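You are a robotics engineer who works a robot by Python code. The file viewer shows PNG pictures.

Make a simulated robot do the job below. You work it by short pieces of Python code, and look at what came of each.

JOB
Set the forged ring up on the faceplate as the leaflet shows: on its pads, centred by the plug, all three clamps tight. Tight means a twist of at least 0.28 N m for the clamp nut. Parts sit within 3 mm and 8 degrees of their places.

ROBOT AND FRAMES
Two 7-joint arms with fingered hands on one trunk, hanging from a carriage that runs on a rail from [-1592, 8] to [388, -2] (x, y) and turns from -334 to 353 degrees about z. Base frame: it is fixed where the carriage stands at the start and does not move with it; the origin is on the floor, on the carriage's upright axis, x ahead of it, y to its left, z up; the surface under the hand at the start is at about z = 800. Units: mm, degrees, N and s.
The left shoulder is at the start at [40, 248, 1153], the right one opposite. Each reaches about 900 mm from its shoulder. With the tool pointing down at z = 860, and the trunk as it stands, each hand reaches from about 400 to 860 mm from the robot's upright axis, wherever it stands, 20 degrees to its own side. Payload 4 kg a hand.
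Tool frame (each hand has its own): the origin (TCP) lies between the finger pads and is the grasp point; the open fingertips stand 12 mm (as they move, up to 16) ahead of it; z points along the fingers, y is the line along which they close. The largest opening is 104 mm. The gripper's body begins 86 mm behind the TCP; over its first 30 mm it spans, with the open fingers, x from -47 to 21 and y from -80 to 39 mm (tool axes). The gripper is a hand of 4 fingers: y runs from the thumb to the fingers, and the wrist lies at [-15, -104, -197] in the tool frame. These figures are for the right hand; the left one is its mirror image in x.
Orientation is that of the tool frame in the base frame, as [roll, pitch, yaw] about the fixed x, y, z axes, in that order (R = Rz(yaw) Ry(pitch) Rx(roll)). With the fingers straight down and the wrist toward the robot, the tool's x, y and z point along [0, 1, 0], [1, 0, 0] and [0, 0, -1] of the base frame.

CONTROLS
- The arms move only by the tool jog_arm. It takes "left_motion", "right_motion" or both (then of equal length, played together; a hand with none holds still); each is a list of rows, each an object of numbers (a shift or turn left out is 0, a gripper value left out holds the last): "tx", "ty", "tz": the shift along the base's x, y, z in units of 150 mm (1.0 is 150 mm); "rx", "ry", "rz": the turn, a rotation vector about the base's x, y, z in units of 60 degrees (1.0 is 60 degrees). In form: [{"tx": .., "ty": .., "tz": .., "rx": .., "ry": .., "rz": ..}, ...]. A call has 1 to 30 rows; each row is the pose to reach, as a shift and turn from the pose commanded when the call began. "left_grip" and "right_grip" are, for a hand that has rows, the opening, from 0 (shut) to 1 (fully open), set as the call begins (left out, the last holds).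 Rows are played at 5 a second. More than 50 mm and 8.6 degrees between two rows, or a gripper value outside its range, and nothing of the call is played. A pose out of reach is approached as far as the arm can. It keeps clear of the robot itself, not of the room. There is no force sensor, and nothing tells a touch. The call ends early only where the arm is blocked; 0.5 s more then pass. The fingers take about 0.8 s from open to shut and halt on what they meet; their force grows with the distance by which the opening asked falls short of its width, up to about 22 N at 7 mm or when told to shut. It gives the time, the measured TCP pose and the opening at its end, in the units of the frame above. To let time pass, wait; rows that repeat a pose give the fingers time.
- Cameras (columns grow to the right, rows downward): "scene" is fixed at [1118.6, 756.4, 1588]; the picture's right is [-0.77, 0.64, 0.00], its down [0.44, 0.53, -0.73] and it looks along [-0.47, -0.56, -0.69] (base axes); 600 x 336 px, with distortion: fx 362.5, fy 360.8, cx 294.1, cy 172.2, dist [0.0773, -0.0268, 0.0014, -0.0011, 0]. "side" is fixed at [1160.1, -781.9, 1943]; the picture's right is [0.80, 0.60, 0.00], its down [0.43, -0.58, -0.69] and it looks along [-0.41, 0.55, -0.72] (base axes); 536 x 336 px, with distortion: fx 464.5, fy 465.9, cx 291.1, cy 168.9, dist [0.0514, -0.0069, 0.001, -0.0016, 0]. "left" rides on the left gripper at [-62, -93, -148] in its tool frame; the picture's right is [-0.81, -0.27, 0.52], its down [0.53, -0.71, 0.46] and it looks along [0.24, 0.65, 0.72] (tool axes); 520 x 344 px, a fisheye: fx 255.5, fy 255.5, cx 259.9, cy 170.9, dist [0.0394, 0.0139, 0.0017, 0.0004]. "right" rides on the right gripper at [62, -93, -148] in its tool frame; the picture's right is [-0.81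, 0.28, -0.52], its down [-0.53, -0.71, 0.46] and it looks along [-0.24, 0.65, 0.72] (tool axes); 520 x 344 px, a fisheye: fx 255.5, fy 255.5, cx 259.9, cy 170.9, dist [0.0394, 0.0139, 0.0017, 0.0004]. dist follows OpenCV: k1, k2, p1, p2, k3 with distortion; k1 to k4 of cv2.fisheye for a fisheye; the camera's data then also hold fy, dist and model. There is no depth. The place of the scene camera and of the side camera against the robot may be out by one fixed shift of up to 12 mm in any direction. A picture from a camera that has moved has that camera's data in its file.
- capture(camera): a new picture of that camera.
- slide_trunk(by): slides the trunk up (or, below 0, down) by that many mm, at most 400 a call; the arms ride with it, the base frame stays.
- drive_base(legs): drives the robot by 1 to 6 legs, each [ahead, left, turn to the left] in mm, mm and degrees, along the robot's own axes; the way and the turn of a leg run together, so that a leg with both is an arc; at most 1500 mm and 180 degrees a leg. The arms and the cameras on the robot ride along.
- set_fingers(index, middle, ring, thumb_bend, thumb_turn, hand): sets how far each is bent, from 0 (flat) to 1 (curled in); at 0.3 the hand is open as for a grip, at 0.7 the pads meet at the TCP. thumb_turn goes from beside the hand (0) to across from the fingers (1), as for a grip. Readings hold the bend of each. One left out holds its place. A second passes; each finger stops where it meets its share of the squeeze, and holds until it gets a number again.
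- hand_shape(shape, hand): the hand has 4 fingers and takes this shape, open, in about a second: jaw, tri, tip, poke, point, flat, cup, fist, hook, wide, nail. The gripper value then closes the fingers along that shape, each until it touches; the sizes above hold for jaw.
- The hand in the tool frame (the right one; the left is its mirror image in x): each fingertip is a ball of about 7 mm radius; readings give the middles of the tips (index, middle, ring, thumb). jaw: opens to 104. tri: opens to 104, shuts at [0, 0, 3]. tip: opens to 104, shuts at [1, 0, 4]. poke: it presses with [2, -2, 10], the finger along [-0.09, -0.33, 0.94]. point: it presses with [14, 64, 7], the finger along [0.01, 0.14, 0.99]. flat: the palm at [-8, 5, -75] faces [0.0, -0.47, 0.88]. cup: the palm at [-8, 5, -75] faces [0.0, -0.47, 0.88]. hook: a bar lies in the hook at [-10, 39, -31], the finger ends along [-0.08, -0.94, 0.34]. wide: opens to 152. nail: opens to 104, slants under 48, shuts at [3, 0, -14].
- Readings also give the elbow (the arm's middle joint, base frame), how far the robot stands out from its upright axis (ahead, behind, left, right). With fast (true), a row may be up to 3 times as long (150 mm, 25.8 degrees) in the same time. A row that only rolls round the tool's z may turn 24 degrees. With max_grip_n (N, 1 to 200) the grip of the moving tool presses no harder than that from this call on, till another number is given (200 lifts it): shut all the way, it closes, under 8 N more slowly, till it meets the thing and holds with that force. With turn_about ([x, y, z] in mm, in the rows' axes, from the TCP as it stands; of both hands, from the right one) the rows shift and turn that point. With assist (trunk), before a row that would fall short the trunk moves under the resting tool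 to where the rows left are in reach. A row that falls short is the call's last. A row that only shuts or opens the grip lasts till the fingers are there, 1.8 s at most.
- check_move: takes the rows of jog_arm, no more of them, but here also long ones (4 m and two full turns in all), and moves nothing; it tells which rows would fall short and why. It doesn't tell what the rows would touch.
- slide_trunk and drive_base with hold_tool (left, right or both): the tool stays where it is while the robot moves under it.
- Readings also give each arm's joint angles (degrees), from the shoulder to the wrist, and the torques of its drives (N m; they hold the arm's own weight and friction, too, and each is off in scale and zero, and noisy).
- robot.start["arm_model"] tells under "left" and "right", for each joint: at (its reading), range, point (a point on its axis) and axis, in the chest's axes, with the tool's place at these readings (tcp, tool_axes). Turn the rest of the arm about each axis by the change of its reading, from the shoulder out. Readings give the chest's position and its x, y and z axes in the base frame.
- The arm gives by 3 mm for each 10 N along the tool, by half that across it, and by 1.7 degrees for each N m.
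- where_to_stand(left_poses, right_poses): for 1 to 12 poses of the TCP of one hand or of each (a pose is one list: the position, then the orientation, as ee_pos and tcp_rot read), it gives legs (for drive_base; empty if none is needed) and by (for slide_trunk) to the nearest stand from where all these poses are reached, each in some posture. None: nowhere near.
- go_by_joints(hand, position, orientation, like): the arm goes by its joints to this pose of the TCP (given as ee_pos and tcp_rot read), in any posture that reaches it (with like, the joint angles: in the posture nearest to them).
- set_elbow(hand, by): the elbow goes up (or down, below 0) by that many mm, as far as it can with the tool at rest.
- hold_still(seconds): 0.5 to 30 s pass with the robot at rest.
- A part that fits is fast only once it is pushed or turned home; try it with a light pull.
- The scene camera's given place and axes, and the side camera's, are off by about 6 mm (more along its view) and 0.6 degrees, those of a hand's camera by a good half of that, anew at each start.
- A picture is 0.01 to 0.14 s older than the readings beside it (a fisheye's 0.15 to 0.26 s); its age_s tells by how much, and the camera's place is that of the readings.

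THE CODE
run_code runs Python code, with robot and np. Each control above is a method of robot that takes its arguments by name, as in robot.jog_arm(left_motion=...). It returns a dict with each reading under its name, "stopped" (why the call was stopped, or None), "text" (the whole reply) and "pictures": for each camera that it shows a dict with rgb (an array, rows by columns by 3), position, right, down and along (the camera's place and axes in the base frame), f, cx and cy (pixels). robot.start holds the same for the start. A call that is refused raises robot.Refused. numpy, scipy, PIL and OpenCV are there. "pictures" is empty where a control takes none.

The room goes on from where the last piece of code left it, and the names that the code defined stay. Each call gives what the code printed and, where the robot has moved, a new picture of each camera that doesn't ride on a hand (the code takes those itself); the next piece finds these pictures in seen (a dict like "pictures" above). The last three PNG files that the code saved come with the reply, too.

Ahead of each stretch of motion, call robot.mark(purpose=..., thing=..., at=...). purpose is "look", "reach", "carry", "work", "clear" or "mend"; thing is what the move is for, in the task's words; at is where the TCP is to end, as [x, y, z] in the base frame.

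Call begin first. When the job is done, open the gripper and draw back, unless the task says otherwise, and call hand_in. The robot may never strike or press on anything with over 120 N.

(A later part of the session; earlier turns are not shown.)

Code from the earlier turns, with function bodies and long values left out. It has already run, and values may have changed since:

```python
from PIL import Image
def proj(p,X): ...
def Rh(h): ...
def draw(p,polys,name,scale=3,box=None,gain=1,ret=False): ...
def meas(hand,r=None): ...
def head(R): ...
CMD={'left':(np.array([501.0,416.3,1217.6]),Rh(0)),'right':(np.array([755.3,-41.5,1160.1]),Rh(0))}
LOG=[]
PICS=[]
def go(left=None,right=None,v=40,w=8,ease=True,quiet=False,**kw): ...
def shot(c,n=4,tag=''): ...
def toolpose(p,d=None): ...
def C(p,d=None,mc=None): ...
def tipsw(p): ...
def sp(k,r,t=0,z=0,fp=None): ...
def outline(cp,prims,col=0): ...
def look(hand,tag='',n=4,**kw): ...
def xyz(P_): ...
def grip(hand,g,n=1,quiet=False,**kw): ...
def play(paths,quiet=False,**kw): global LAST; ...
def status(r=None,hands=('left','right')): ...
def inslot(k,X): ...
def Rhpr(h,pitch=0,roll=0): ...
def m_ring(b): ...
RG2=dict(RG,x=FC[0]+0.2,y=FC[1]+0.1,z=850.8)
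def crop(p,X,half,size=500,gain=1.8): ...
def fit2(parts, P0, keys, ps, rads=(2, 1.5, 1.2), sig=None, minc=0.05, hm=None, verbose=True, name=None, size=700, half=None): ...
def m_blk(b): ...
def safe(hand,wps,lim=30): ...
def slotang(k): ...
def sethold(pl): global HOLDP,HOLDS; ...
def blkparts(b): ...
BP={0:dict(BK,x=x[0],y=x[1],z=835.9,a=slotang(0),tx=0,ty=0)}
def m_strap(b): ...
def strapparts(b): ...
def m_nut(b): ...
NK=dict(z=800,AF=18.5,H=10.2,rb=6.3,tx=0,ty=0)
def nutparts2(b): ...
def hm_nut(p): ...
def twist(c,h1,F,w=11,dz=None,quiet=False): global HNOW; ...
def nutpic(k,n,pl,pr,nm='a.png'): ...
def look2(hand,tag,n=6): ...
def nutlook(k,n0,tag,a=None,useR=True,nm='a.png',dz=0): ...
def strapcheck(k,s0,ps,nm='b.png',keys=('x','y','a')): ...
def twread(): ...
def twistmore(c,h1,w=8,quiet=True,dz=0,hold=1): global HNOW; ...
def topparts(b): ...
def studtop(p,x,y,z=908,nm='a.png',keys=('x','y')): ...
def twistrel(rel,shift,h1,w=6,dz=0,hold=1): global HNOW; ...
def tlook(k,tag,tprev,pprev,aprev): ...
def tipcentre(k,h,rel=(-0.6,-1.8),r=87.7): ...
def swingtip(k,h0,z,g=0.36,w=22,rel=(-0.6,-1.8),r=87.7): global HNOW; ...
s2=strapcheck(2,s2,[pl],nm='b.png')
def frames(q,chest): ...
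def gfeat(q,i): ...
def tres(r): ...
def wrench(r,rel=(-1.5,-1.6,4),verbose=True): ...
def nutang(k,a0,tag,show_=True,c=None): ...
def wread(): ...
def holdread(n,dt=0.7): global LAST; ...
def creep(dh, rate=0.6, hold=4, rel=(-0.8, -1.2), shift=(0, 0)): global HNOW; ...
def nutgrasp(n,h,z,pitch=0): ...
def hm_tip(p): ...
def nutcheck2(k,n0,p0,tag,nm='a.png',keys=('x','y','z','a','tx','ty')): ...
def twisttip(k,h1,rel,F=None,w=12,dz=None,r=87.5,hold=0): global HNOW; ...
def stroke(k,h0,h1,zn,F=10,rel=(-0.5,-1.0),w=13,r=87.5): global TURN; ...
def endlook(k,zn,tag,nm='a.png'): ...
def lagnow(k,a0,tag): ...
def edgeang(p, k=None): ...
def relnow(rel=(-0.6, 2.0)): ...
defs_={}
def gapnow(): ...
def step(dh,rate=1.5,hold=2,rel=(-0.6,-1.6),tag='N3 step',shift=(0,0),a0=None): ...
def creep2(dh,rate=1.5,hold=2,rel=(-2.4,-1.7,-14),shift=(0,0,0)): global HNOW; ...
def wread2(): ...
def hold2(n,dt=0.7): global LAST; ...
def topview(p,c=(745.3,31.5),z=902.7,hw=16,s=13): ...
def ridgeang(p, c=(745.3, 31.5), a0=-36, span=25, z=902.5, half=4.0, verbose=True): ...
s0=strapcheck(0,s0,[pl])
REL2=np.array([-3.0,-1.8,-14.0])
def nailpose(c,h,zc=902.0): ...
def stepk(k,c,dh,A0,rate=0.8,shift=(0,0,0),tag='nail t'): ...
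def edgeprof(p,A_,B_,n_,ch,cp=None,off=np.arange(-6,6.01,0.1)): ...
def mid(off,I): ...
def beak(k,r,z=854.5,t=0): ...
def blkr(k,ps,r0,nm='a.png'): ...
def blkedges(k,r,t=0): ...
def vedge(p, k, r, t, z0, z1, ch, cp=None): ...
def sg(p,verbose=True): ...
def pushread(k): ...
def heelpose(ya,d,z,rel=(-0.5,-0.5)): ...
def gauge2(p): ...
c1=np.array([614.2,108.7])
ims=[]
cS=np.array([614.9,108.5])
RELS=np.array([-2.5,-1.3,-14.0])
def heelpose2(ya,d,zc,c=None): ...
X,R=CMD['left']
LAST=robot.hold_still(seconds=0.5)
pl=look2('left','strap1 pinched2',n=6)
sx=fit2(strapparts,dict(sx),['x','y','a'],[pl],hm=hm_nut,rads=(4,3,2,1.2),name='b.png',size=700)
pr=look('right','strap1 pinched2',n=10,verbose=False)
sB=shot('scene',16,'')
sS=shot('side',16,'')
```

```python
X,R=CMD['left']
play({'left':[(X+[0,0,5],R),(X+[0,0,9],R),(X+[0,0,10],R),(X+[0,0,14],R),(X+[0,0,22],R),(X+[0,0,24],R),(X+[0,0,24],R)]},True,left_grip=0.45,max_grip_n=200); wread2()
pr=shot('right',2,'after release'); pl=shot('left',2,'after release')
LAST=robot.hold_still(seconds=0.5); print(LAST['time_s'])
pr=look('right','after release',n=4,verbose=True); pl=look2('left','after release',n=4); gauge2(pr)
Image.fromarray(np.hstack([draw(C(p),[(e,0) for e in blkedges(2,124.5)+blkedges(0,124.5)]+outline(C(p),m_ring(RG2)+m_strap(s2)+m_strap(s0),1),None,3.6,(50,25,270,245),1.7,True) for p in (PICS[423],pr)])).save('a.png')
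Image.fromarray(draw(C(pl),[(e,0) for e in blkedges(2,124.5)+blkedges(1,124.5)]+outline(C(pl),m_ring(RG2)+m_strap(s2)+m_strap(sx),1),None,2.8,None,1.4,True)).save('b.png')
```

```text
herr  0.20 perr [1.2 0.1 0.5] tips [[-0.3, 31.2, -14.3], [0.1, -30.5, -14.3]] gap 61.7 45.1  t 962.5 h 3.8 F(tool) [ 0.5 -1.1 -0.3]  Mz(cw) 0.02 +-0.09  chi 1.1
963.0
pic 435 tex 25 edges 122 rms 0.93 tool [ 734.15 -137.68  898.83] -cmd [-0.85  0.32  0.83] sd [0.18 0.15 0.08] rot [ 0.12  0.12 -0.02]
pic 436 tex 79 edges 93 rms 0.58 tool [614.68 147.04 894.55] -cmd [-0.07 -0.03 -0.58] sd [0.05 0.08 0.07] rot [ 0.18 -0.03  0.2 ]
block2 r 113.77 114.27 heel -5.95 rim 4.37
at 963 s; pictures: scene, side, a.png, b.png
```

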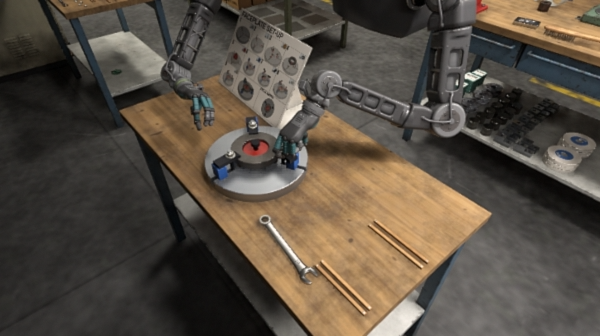

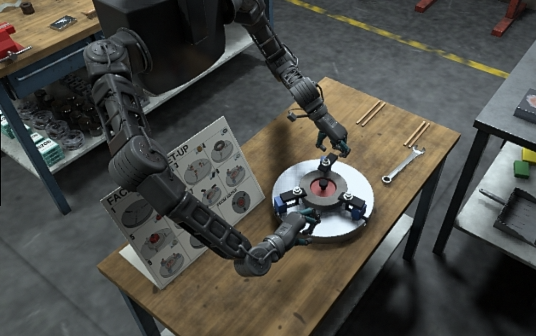

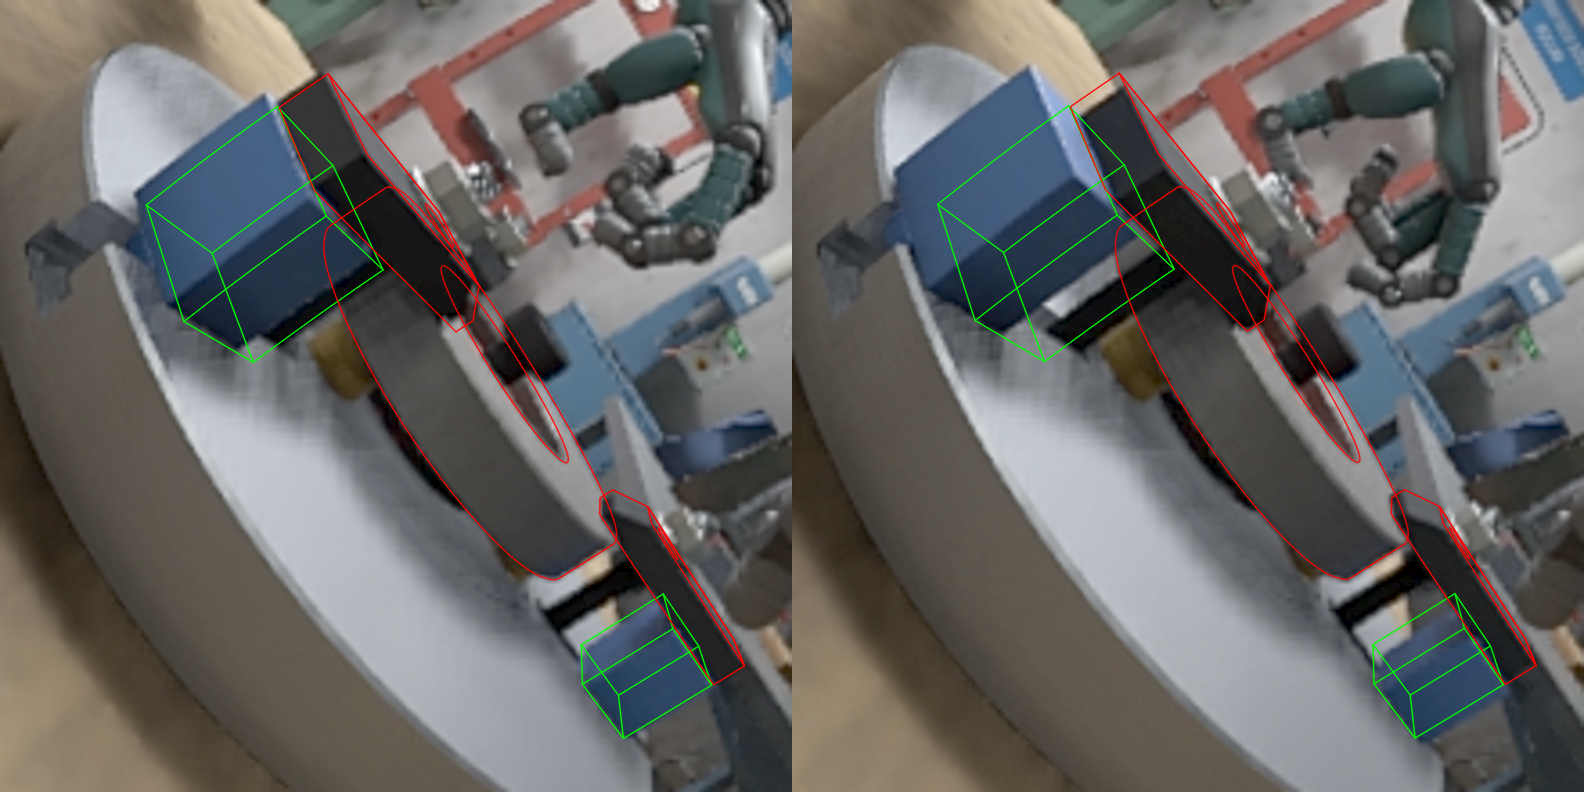

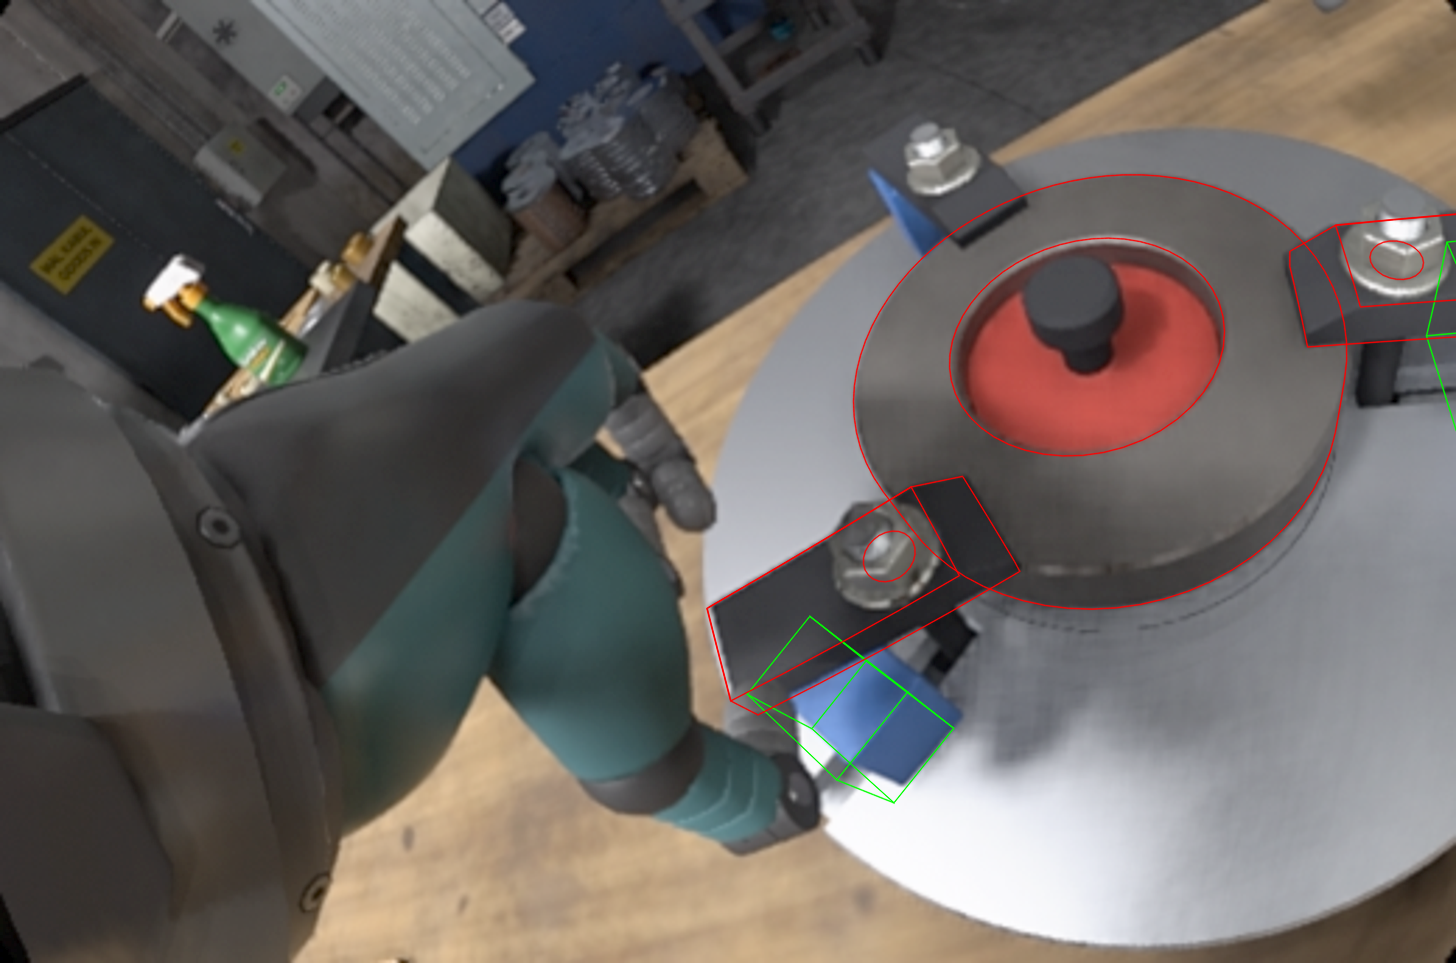

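```python
pr=look('right','state',n=16,verbose=False); pl=look2('left','state',n=12); sB=shot('scene',24,'state'); sS=shot('side',24,'state')
def blkfit(k,ps,r0,keys=('x','y','a'),nm=None,rads=(5,3,2,1.2)):
    x=sp(k,r0,0,835.9); b0=dict(BP[k],x=x[0],y=x[1],z=835.9,a=slotang(k),tx=0,ty=0,zmin=836.5)
    b=fit2(blkparts,b0,list(keys),ps,rads=rads,verbose=False,name=nm,size=500); print('block',k,'r,t',inslot(k,xyz(b))[:2],'yaw %.1f'%((b['a']-slotang(k)+90)%180-90)); return b
b2=blkfit(2,[pr,sS],144,nm='a.png'); b0=blkfit(0,[pr,sS,sB],130,nm='b.png'); b1=blkfit(1,[pl],120)
S2=fit2(strapparts,s2,['x','y','a'],[pr,pl,sS],rads=(4,3,2,1.2),verbose=False); print('strap2',inslot(2,xyz(S2))[:2],'yaw %.1f'%((S2['a']-slotang(2)+90)%180-90))
S0=fit2(strapparts,s0,['x','y','a'],[pr,pl,sS,sB],rads=(4,3,2,1.2),verbose=False); print('strap0',inslot(0,xyz(S0))[:2],'yaw %.1f'%((S0['a']-slotang(0)+90)%180-90))
S1=fit2(strapparts,sx,['x','y','a'],[pl],rads=(4,3,2,1.2),verbose=False); print('strap1',inslot(1,xyz(S1))[:2],'yaw %.1f'%((S1['a']-slotang(1)+90)%180-90))
prims=m_blk(b2)+m_blk(b0)+m_blk(b1)+m_strap(S2)+m_strap(S0)+m_strap(S1)
cS_=np.round(proj(C(sS),np.array([[658,32,870.]]))[0]).astype(int)
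Image.fromarray(np.hstack([draw(C(pr),outline(C(pr),prims),None,3.6,(50,25,270,245),1.7,True),draw(C(sS),outline(C(sS),prims),None,6.6,(cS_[0]-60,cS_[1]-60,cS_[0]+60,cS_[1]+60),1.3,True)[:792]])).save('c.png')
```

```text
pic 438 tex 77 edges 96 rms 0.60 tool [614.68 147.07 894.53] -cmd [-0.07 -0.   -0.59] sd [0.05 0.08 0.07] rot [ 0.18 -0.03  0.2 ]
block 2 r,t [140.26  -1.42] yaw -1.6
block 0 r,t [130.02   1.73] yaw -2.3
block 1 r,t [119.26  -0.45] yaw -1.3
strap2 [86.98  0.91] yaw 0.5
strap0 [87.88 -1.15] yaw 4.7
strap1 [86.32 -0.55] yaw -27.3
at 963 s; pictures: a.png, b.png, c.png
```

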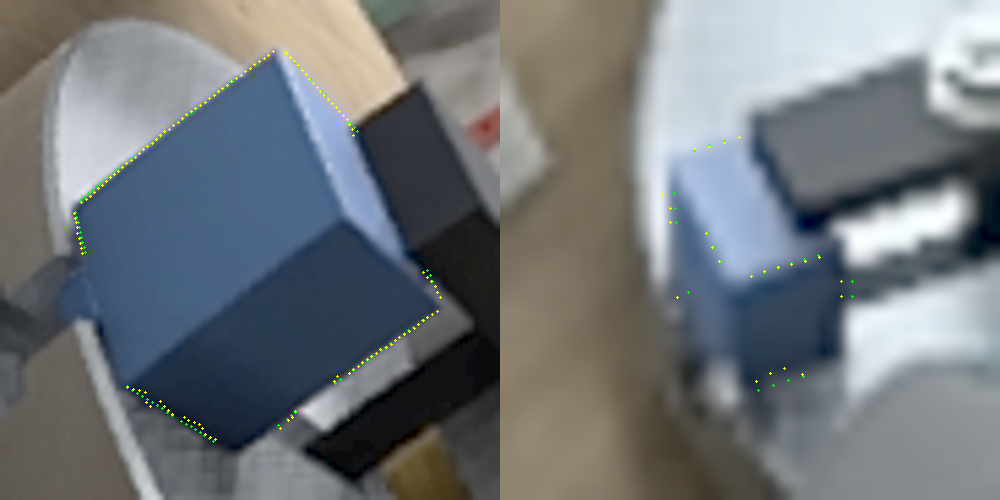

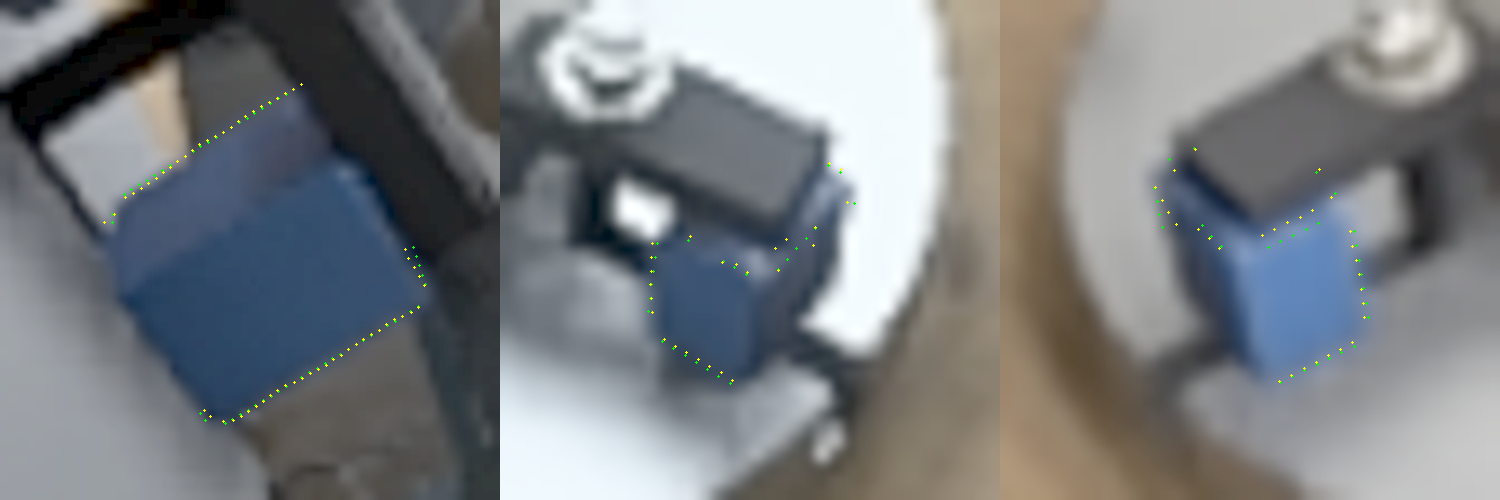

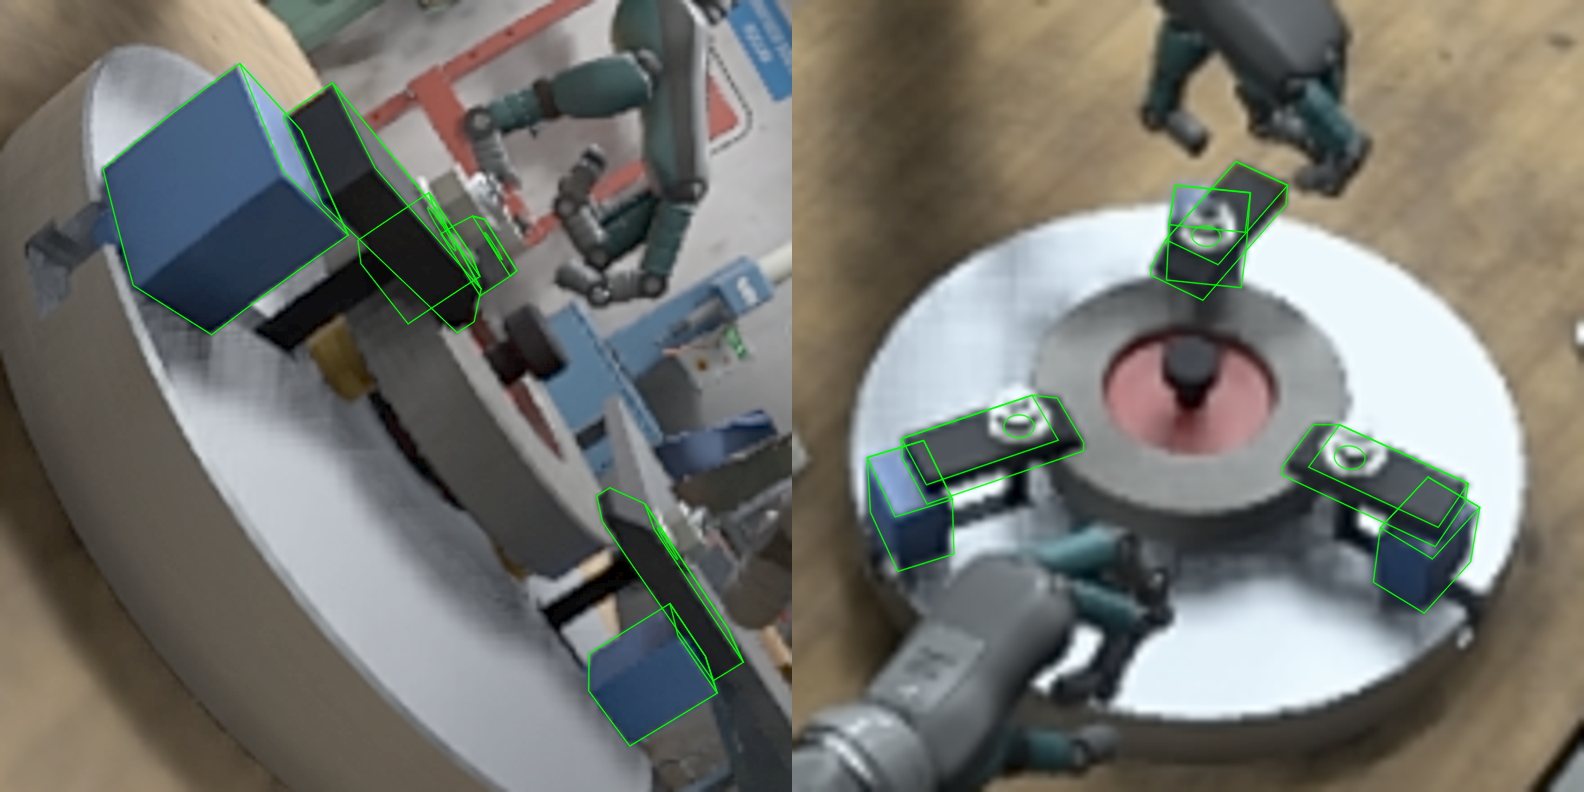

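```python
c2=np.array([613.0,-43.8]); HNOW=-72.
Xn,Rn=nailpose(c2,HNOW,zc=902.1)
robot.mark(purpose='mend',thing='first clamp nut',at=Xn.tolist())
X,R=CMD['left']
go(left=[(X+[0,-4,20],R,12),(np.array([615,90,925.]),Rhpr(-25,4,0),20)],quiet=True,left_grip=0.33)
LAST=robot.set_elbow(hand='left',by=220); print(LAST['stopped']); status(hands=['left'])
wps=[(np.r_[Xn[:2]+[0,10],920],Rn,28),(Xn+[0,0,16],Rn,10)]
print(safe('left',wps))
go(left=wps,quiet=True); wread2()
def nutlook(k,c,a,tag):
    pl=look2('left',tag,n=6); sethold(pl)
    n=fit2(nutparts2,dict(NK,x=c[0],y=c[1],z=892.9,a=a),['x','y','a'],[pl],hm=hm_nut,rads=(3,2,1.5,1.2),sig=dict(x=1.5,y=1.5,a=15),name='b.png',size=500); print('nut r,t',inslot(k,xyz(n))[:2])
    o=ridgeang(pl,c=(n['x'],n['y']),a0=a,span=28); return n,pl,o
n,pl,o=nutlook(2,c2,-72,'N1 above')
b2=blkfit(2,[pl],141,nm='a.png'); S2=fit2(strapparts,S2,['x','y','a'],[pl],hm=hm_nut,rads=(4,3,2,1.2),verbose=False); print('strap2',inslot(2,xyz(S2))[:2],'yaw %.1f'%((S2['a']-slotang(2)+90)%180-90))
```

```text
None
t 967.4 left [612.4  90.1 924.3] h -24.8 open 34.0 err [-2.6  0.1 -0.7] [ 0.23 -0.22  0.2 ] 
     q [75.6, 48.7, -99.7, 119.4, 33.4, -54.0, 65.1] elb [389.9, 469.8, 1200.6] chest [120.7, -0.7, 1265.0] 
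     tips [[-2.3, 24.4, -14.7], [9.3, -3.3, -47.2], [25.2, -7.4, -55.6], [-2.7, -24.7, -15.0]] turn None
140.63758579027066
herr -0.20 perr [-0.8  0.1  0.2] tips [[-2.3, 24.4, -14.7], [-2.7, -24.7, -15.0]] gap 49.1 34.0  t 969.9 h -72.2 F(tool) [-0.2  0.2  0.7]  Mz(cw) 0.04 +-0.11  chi 0.6
pic 441 tex 90 edges 66 rms 0.57 tool [616.16 -45.07 904.09] -cmd [-0.55  0.44 -0.17] sd [0.1  0.09 0.13] rot [ 0.03  0.15 -0.07]
x=612.99(0.08) y=-43.88(0.09) a=-73.35(1.34) n 94 rms 1.02
nut r,t [88.22 -0.29]
pic 441 h -72.1 ridges (score,a,dist,flat) [(22.3, -63.5, 9.2, 3.0), (52.3, -70.5, 8.8, 4.0)]
block 2 r,t [142.12   0.81] yaw 0.1
strap2 [86.67  1.04] yaw 0.2
at 970 s; pictures: scene, side, b.png, a.png
```

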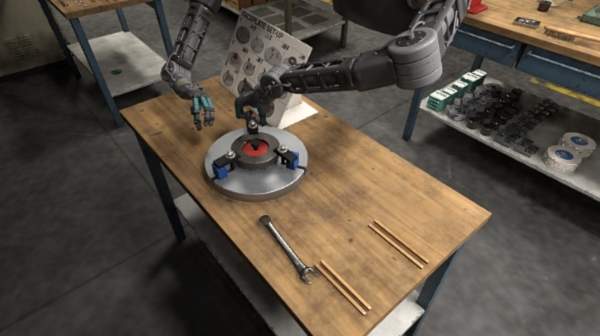

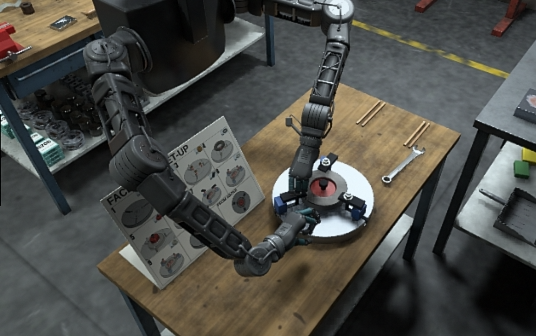

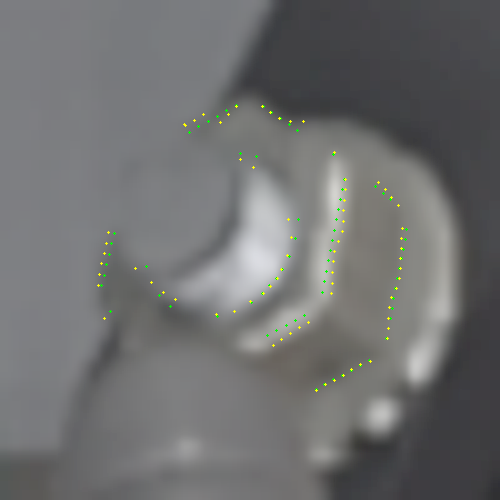

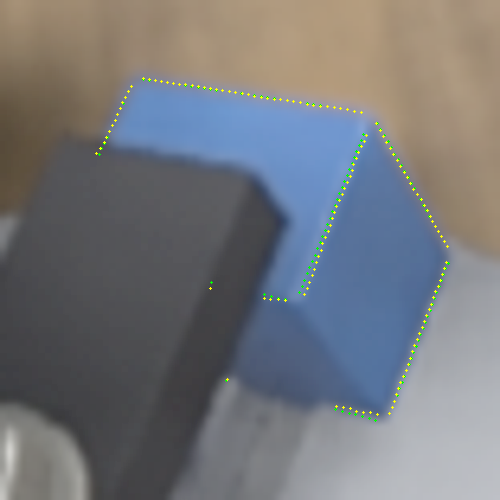

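```python
def loosen(k,n,a,pl,tot=60):
    global HNOW
    off=toolpose(pl)[0]-pl['cmd'][0]; HNOW=a
    Xn,Rn=nailpose((n['x'],n['y']),a,zc=901.8); Xn=Xn-off*[1,1,1]+Rn[:,0]*(-0.4)
    go(left=[(Xn+[0,0,6],Rn,8),(Xn,Rn,4)],quiet=True)
    grip('left',0,max_grip_n=10,quiet=True); wread2()
    ok=28<gapnow()<33
    if ok:
        play({'left':[CMD['left']]*2},True,left_grip=0,max_grip_n=200)
        for dh,rate in ((11,1.2),(6,1.0),(7,1.2),(tot-24,3)):
            creep2(dh,rate=rate,hold=1,rel=REL2)
            if gapnow()<26 or (meas('left')[0]-CMD['left'][0])[2]>3.5: ok=False; break
    X,R=CMD['left']; X=X+[0,0,max(0,(meas('left')[0]-X)[2]-1)]
    play({'left':[(X,R)]*3+[(X+[0,0,z],R) for z in (3,9,17,23,25,25)]},True,left_grip=0.33,max_grip_n=200)
    return ok
ok=loosen(2,n,-72.,pl); print(ok)
n2,pl,o=nutlook(2,(n['x'],n['y']),HNOW-2,'N1 slack')
pr=look('right','N1 slack',n=6,verbose=False); b2=blkfit(2,[pr],141,nm='a.png'); b0=blkfit(0,[pr],130,keys=('x',))
```

```text
herr -0.20 perr [-0.7 -0.4 -1.2] tips [[-2.8, 12.8, -12.6], [-2.8, -17.2, -14.3]] gap 30.0 12.8  t 973.2 h -72.2 F(tool) [-0.3  0.4  1.8]  Mz(cw) 0.03 +-0.11  chi 1.2
herr -0.30 perr [-0.9 -0.6 -0.1] tips [[-3.7, 13.0, -13.1], [-0.7, -15.2, -14.1]] gap 28.2 11.9  t 976.2 h -61.3 F(tool) [1.8 2.  3.2]  Mz(cw) -0.29 +-0.10  chi 2.4
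herr -0.40 perr [-1.1 -1.2 -0.2] tips [[-3.7, 13.0, -13.1], [-2.7, -16.5, -14.8]] gap 29.5 11.9  t 977.8 h -55.4 F(tool) [0.9 1.3 2.5]  Mz(cw) -0.20 +-0.10  chi 2.3
herr -0.70 perr [ 1.7 -1.2 -1.5] tips [[-2.7, 12.8, -13.3], [-4.6, -16.5, -13.5]] gap 29.3 11.6  t 979.2 h -48.7 F(tool) [-1.9  1.3  4.1]  Mz(cw) -0.26 +-0.09  chi 1.9
herr -0.20 perr [ 1.3 -0.3 -0.5] tips [[-2.7, 12.8, -13.3], [-5.2, -16.4, -15.4]] gap 29.2 11.5  t 981.9 h -12.2 F(tool) [-3.6  1.1  3.4]  Mz(cw) -0.07 +-0.09  chi 2.1
True
pic 442 tex 152 edges 69 rms 0.65 tool [616.53 -42.68 912.39] -cmd [ 0.05 -0.6  -0.74] sd [0.09 0.09 0.1 ] rot [-0.18  0.23 -0.3 ]
x=613.25(0.08) y=-43.86(0.09) a=-14.78(1.29) n 109 rms 0.92
nut r,t [88.07 -0.07]
pic 442 h -12.3 ridges (score,a,dist,flat) [(32.4, -8.5, 9.0, 3.0), (26.3, -15.5, 8.9, 4.0)]
block 2 r,t [140.73  -1.33] yaw -2.1
block 0 r,t [128.76  -0.01] yaw 0.0
at 985 s; pictures: scene, side, b.png, a.png
```

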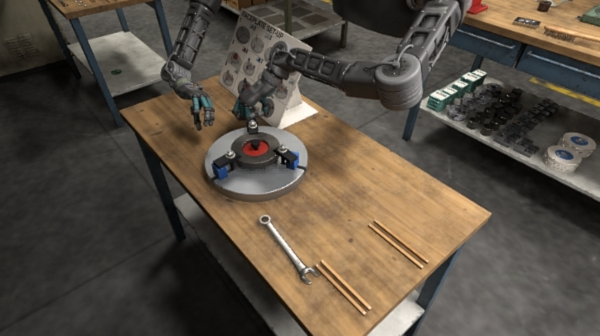

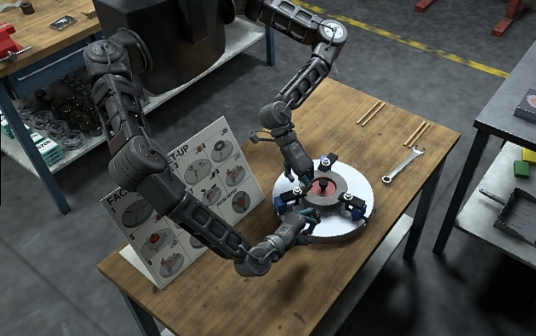

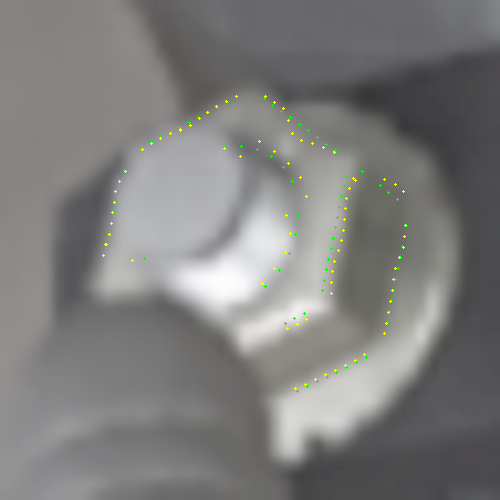

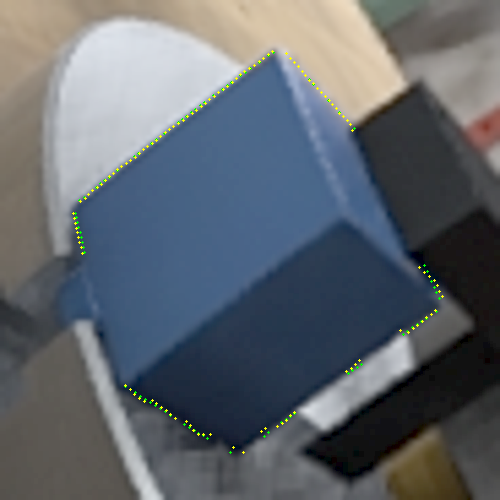

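```python
NUT={2:dict(n2,a=-13.),1:dict(NK,x=614.2,y=108.7,z=892.9,a=30.)}
c0=np.array([745.7,31.8]); HNOW=-60.; Xn,Rn=nailpose(c0,HNOW,zc=902.1)
robot.mark(purpose='mend',thing='third clamp nut',at=Xn.tolist())
X,R=CMD['left']
wps=[(np.r_[X[:2]+(Xn[:2]-X[:2])*0.12,918],Rhpr(-16,4,0),20),(np.r_[X[:2]+(Xn[:2]-X[:2])*0.9,918],Rn,28),(Xn+[0,0,16],Rn,10)]
print(safe('left',wps)); go(left=wps,quiet=True); wread2()
n,pl,o=nutlook(0,c0,-60,'N3 above')
S0=fit2(strapparts,dict(S0,a=0),['x','y','a'],[pl],hm=hm_nut,rads=(4,3,2,1.2),name='a.png',size=600); print('strap0',inslot(0,xyz(S0))[:2],'yaw %.1f'%((S0['a']-slotang(0)+90)%180-90))
```

```text
112.03389468760122
herr  0.10 perr [-0.4  0.1  1.4] tips [[-1.9, 24.0, -12.8], [-2.8, -24.2, -13.9]] gap 48.2 34.4  t 987.2 h -59.9 F(tool) [0.8 0.2 1.2]  Mz(cw) -0.02 +-0.10  chi 1.1
pic 444 tex 87 edges 59 rms 0.61 tool [749.63  29.8  903.15] -cmd [-0.05 -1.1  -1.11] sd [0.17 0.09 0.13] rot [-0.09  0.08  0.17]
x=746.37(0.07) y=31.25(0.09) a=-49.79(1.22) n 118 rms 0.96
nut r,t [88.65 -0.47]
pic 444 h -59.8 ridges (score,a,dist,flat) [(36.7, -44.0, 9.7, 3.0), (50.2, -49.0, 9.0, 4.0)]
x=745.77(0.06) y=30.32(0.07) a=3.66(0.25) n 159 rms 0.85
strap0 [88.06 -1.41] yaw 3.9
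at 987 s; pictures: scene, side, b.png, a.png
```

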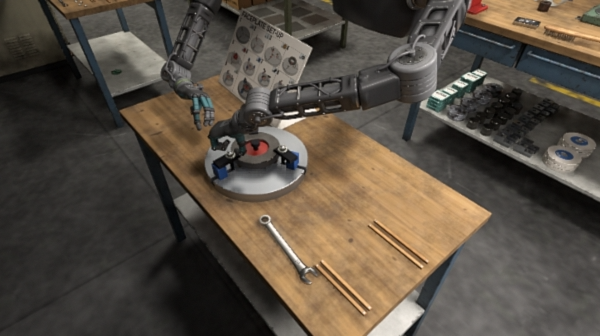

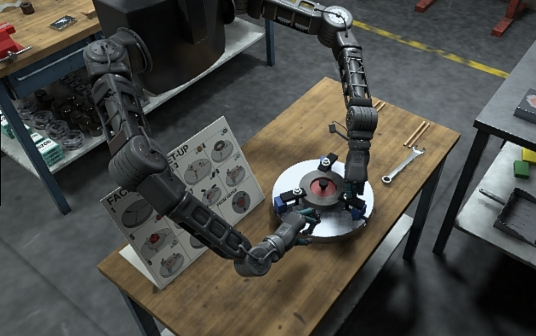

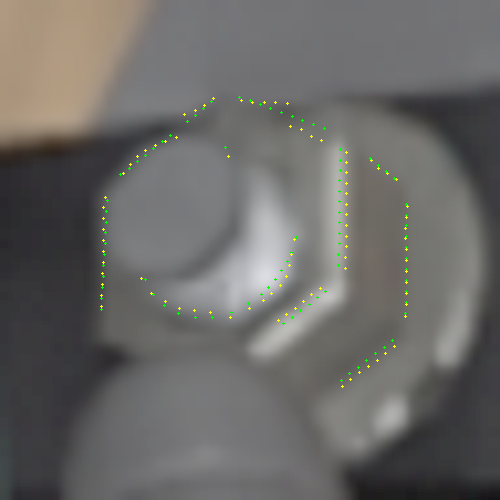

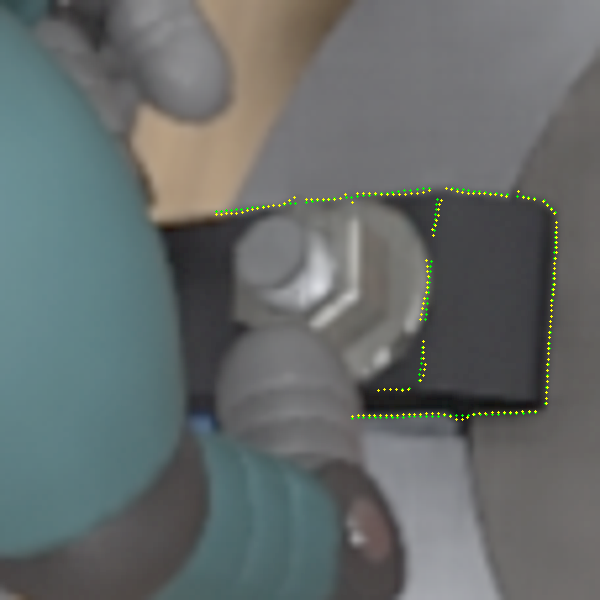

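```python
ok=loosen(0,n,-49.,pl,tot=53); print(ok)
n0,pl,o=nutlook(0,(n['x'],n['y']),HNOW-2,'N3 slack')
S0=fit2(strapparts,S0,['x','y','a'],[pl],hm=hm_nut,rads=(4,3,2,1.2),name='a.png',size=600); print('strap0',inslot(0,xyz(S0))[:2],'yaw %.1f'%((S0['a']-slotang(0)+90)%180-90))
pr=look('right','N3 slack',n=6,verbose=False); b2=blkfit(2,[pr],141); b0=blkfit(0,[pr,pl],130,nm='c.png')
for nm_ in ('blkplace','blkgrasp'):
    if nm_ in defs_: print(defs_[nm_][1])
for L in LOG:
    r=L['r']
    if 225<r['time_s']<305 and 'left' in L['moved'] and r['left_opening']<42 and L['cmd']['left'][0][2]<900: print(r['time_s'],np.round(L['cmd']['left'][0],1),'h %.0f'%head(L['cmd']['left'][1]),r['left_fingertips'],r['left_opening'])
```

```text
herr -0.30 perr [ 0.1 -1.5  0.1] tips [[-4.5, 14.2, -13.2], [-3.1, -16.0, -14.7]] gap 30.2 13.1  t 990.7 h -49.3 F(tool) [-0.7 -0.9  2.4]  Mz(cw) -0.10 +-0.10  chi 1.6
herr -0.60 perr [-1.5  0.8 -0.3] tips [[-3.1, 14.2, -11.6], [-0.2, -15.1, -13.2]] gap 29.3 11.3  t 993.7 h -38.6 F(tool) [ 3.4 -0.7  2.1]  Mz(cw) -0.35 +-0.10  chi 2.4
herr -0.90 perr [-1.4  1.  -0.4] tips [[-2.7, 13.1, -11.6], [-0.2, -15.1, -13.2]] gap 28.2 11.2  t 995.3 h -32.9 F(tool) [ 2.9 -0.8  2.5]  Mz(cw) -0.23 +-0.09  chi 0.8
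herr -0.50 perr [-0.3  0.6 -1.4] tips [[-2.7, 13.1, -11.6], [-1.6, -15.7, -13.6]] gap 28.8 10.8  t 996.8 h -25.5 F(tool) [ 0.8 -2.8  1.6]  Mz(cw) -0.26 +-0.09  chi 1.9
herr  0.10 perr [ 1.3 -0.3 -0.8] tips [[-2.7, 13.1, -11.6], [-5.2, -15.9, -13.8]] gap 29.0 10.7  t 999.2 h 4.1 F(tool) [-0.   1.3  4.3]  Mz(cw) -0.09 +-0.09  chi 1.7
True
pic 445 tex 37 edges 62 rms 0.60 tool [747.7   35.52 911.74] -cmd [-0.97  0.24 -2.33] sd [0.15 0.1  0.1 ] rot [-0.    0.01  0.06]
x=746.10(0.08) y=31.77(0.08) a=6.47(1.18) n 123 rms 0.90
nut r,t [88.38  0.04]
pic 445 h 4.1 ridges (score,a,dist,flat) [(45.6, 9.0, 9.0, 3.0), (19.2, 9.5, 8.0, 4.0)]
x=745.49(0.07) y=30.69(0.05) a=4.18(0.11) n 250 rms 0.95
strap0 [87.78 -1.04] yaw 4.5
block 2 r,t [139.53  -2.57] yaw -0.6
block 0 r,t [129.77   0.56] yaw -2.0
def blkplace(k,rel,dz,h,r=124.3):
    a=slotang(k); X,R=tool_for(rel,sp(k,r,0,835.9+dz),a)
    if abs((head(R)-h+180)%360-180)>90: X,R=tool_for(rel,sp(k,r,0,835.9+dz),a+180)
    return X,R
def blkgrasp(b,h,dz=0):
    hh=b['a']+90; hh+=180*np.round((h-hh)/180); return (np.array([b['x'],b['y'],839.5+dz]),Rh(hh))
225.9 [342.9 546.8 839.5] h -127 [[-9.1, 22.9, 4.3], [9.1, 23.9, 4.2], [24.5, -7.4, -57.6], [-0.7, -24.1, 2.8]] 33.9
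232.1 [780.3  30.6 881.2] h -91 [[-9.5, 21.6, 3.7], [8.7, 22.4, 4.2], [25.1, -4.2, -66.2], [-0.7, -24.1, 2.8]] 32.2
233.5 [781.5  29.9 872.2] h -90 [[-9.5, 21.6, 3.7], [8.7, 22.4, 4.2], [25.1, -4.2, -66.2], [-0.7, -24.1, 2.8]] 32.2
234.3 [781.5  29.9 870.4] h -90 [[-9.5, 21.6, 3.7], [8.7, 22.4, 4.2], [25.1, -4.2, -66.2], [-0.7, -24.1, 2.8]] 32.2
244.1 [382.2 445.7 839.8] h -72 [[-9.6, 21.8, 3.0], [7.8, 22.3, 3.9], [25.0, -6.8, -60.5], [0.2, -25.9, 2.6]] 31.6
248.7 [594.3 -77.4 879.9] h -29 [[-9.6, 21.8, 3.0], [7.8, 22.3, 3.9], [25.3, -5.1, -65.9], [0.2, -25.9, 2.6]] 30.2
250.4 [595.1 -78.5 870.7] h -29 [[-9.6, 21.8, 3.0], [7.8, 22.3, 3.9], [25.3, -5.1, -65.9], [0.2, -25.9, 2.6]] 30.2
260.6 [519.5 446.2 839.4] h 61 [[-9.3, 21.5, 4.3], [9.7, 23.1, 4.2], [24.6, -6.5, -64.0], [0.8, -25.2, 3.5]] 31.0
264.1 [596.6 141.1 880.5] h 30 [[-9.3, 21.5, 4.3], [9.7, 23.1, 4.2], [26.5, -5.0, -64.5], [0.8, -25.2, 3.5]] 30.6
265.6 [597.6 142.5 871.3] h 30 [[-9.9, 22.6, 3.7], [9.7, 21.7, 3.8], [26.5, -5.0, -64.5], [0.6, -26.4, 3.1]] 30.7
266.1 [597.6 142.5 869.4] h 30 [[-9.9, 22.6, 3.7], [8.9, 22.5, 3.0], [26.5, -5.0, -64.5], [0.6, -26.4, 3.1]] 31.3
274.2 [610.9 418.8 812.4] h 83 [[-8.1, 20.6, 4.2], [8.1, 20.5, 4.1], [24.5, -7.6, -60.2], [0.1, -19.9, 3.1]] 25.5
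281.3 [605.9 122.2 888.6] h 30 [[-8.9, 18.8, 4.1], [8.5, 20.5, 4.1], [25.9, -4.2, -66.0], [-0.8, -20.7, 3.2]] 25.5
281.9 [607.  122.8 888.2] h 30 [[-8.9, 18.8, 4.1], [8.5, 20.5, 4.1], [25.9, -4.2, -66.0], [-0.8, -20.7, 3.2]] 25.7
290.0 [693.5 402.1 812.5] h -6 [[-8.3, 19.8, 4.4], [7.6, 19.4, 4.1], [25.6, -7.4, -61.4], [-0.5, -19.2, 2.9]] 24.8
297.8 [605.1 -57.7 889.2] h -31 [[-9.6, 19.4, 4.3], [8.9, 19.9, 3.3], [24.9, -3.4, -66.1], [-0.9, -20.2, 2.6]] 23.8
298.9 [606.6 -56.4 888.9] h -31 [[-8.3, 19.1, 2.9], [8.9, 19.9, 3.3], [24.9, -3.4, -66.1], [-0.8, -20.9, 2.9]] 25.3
at 1002 s; pictures: scene, side, b.png, a.png, c.png
```

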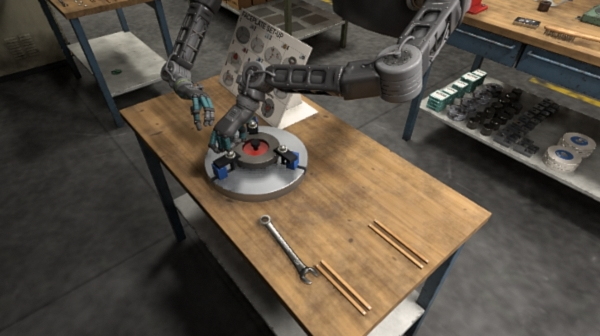

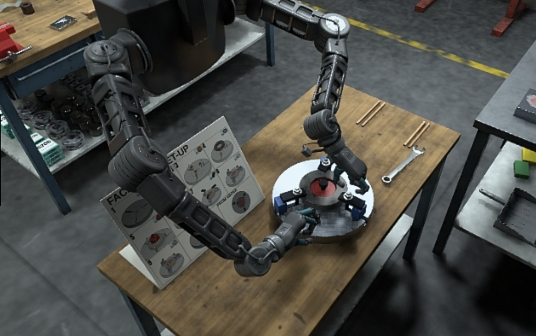

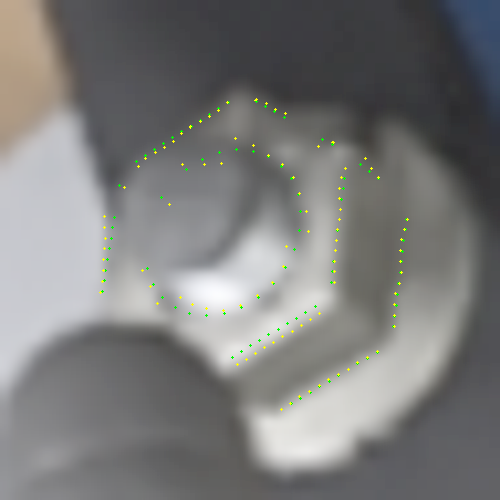

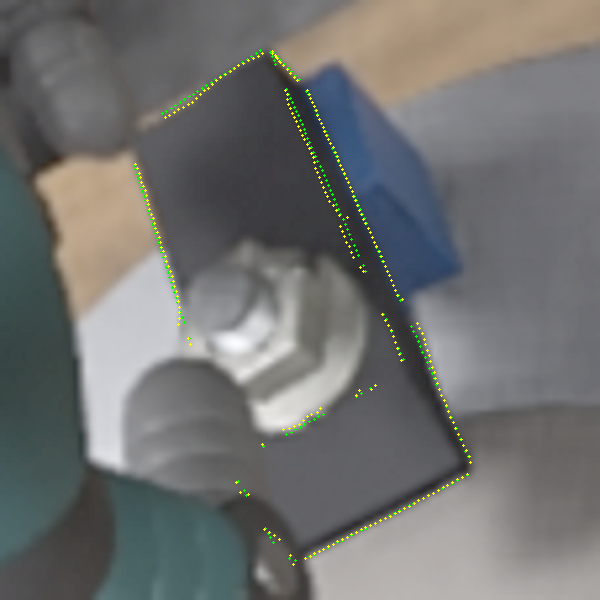

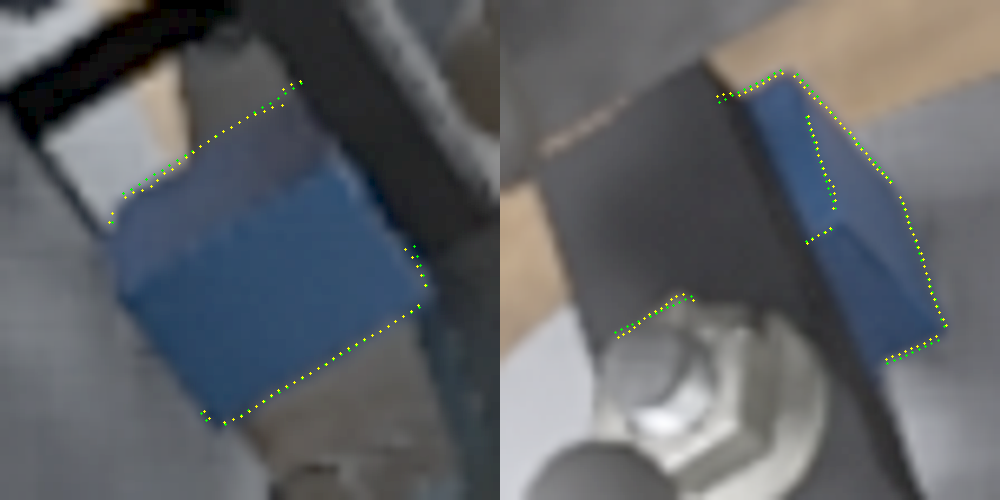

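```python
NUT[0]=dict(n0,a=7.)
RELB=np.array([-0.4,-1.0])
def blkpose(k,r,h,z=872.5,t=0):
    R=Rh(h); return np.r_[sp(k,r,t,0)[:2]-R[:2,:2]@RELB,z],R
h0=slotang(0)-90; Xn,Rn=blkpose(0,133,h0)
robot.mark(purpose='mend',thing='block under the third clamp',at=Xn.tolist())
X,R=CMD['left']
wps=[(X+[8,0,6],Rhpr(-10,3,0),12),(Xn+[0,0,48],Rn,20)]
print(safe('left',wps+[(Xn,Rn)])); go(left=wps,quiet=True)
LAST=robot.hand_shape(shape='tip',hand='left')
go(left=[(Xn+[0,0,18],Rn,8),(Xn,Rn,6)],quiet=True,left_grip=0.54); wread()
pl=look2('left','B0 around',n=6); sethold(pl)
b0=blkfit(0,[pl],130,keys=('x','y'),nm='a.png',rads=(3,2,1.2)); print([inslot(0,t) for t in tipsw(pl)[[0,3]]])
pr=look('right','B0 around',n=6,verbose=False); blkfit(0,[pr],130,keys=('x',),nm='b.png',rads=(3,2,1.2))
```

```text
Traceback (most recent call last):
  File "code377", line 9, in <module>
    print(safe('left',wps+[(Xn,Rn)])); go(left=wps,quiet=True)
          ~~~~^^^^^^^^^^^^^^^^^^^^^^
  File "code150", line 7, in safe
    assert t.strip()=='every row is in reach',t
           ^^^^^^^^^^^^^^^^^^^^^^^^^^^^^^^^^^
AssertionError: left hand would fall short: row 3 (row 3: the arm is stretched; short by 10.0 mm and 0.0 degrees; the last pose is in reach with the trunk moved by -50.0 mm; with assist the robot looks for a place from which the rows are in reach)
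at 1002 s; pictures: scene, side
```

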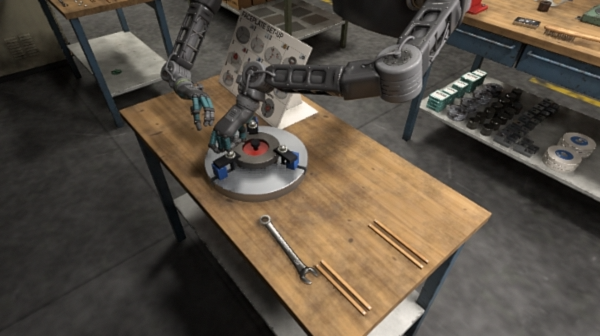

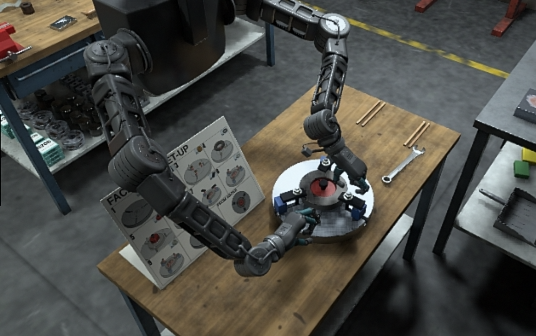

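```python
RELB=np.array([-0.4,-1.0,3.5])
def blkpose(k,r,h,z=868.5,t=0,roll=0):
    R=Rhpr(h,0,roll); return sp(k,r,t,z)-R@RELB,R
Xn,Rn=blkpose(0,131.5,h0,roll=10)
X,R=CMD['left']
wps=[(X+[8,0,6],Rhpr(-10,3,0),12),(Xn+[0,0,48],Rn,20)]
print(safe('left',wps+[(Xn,Rn)])); go(left=wps,quiet=True)
LAST=robot.hand_shape(shape='tip',hand='left')
go(left=[(Xn+[0,0,18],Rn,8),(Xn,Rn,6)],quiet=True,left_grip=0.54); wread()
pl=look2('left','B0 around',n=6); sethold(pl)
b0=blkfit(0,[pl],130,keys=('x','y'),nm='a.png',rads=(3,2,1.2)); print([inslot(0,t) for t in tipsw(pl)[[0,3]]])
pr=look('right','B0 around',n=6,verbose=False); blkfit(0,[pr],130,keys=('x',),nm='b.png',rads=(3,2,1.2))
```

```text
229.45669229124803
herr  0.15 perr [-1.7 -0.1  1.2] tips [[-0.2, 35.7, 3.7], [-0.1, -36.6, 3.6]]  t 1008.4 h -90.1 F(tool) [0.5 0.8 2.2]  Mz(cw) 0.05 +-0.08  chi 2.0
pic 447 tex 34 edges 53 rms 0.48 tool [787.82  30.75 871.13] -cmd [-1.17  0.24 -0.88] sd [0.22 0.15 0.28] rot [-0.21 -0.1   0.18]
block 0 r,t [129.61  -0.26] yaw 0.0
[array([130.67, -36.48, 867.59]), array([130.53,  35.82, 867.44])]
block 0 r,t [130.29   0.  ] yaw 0.0
at 1008 s; pictures: scene, side, a.png, b.png
```

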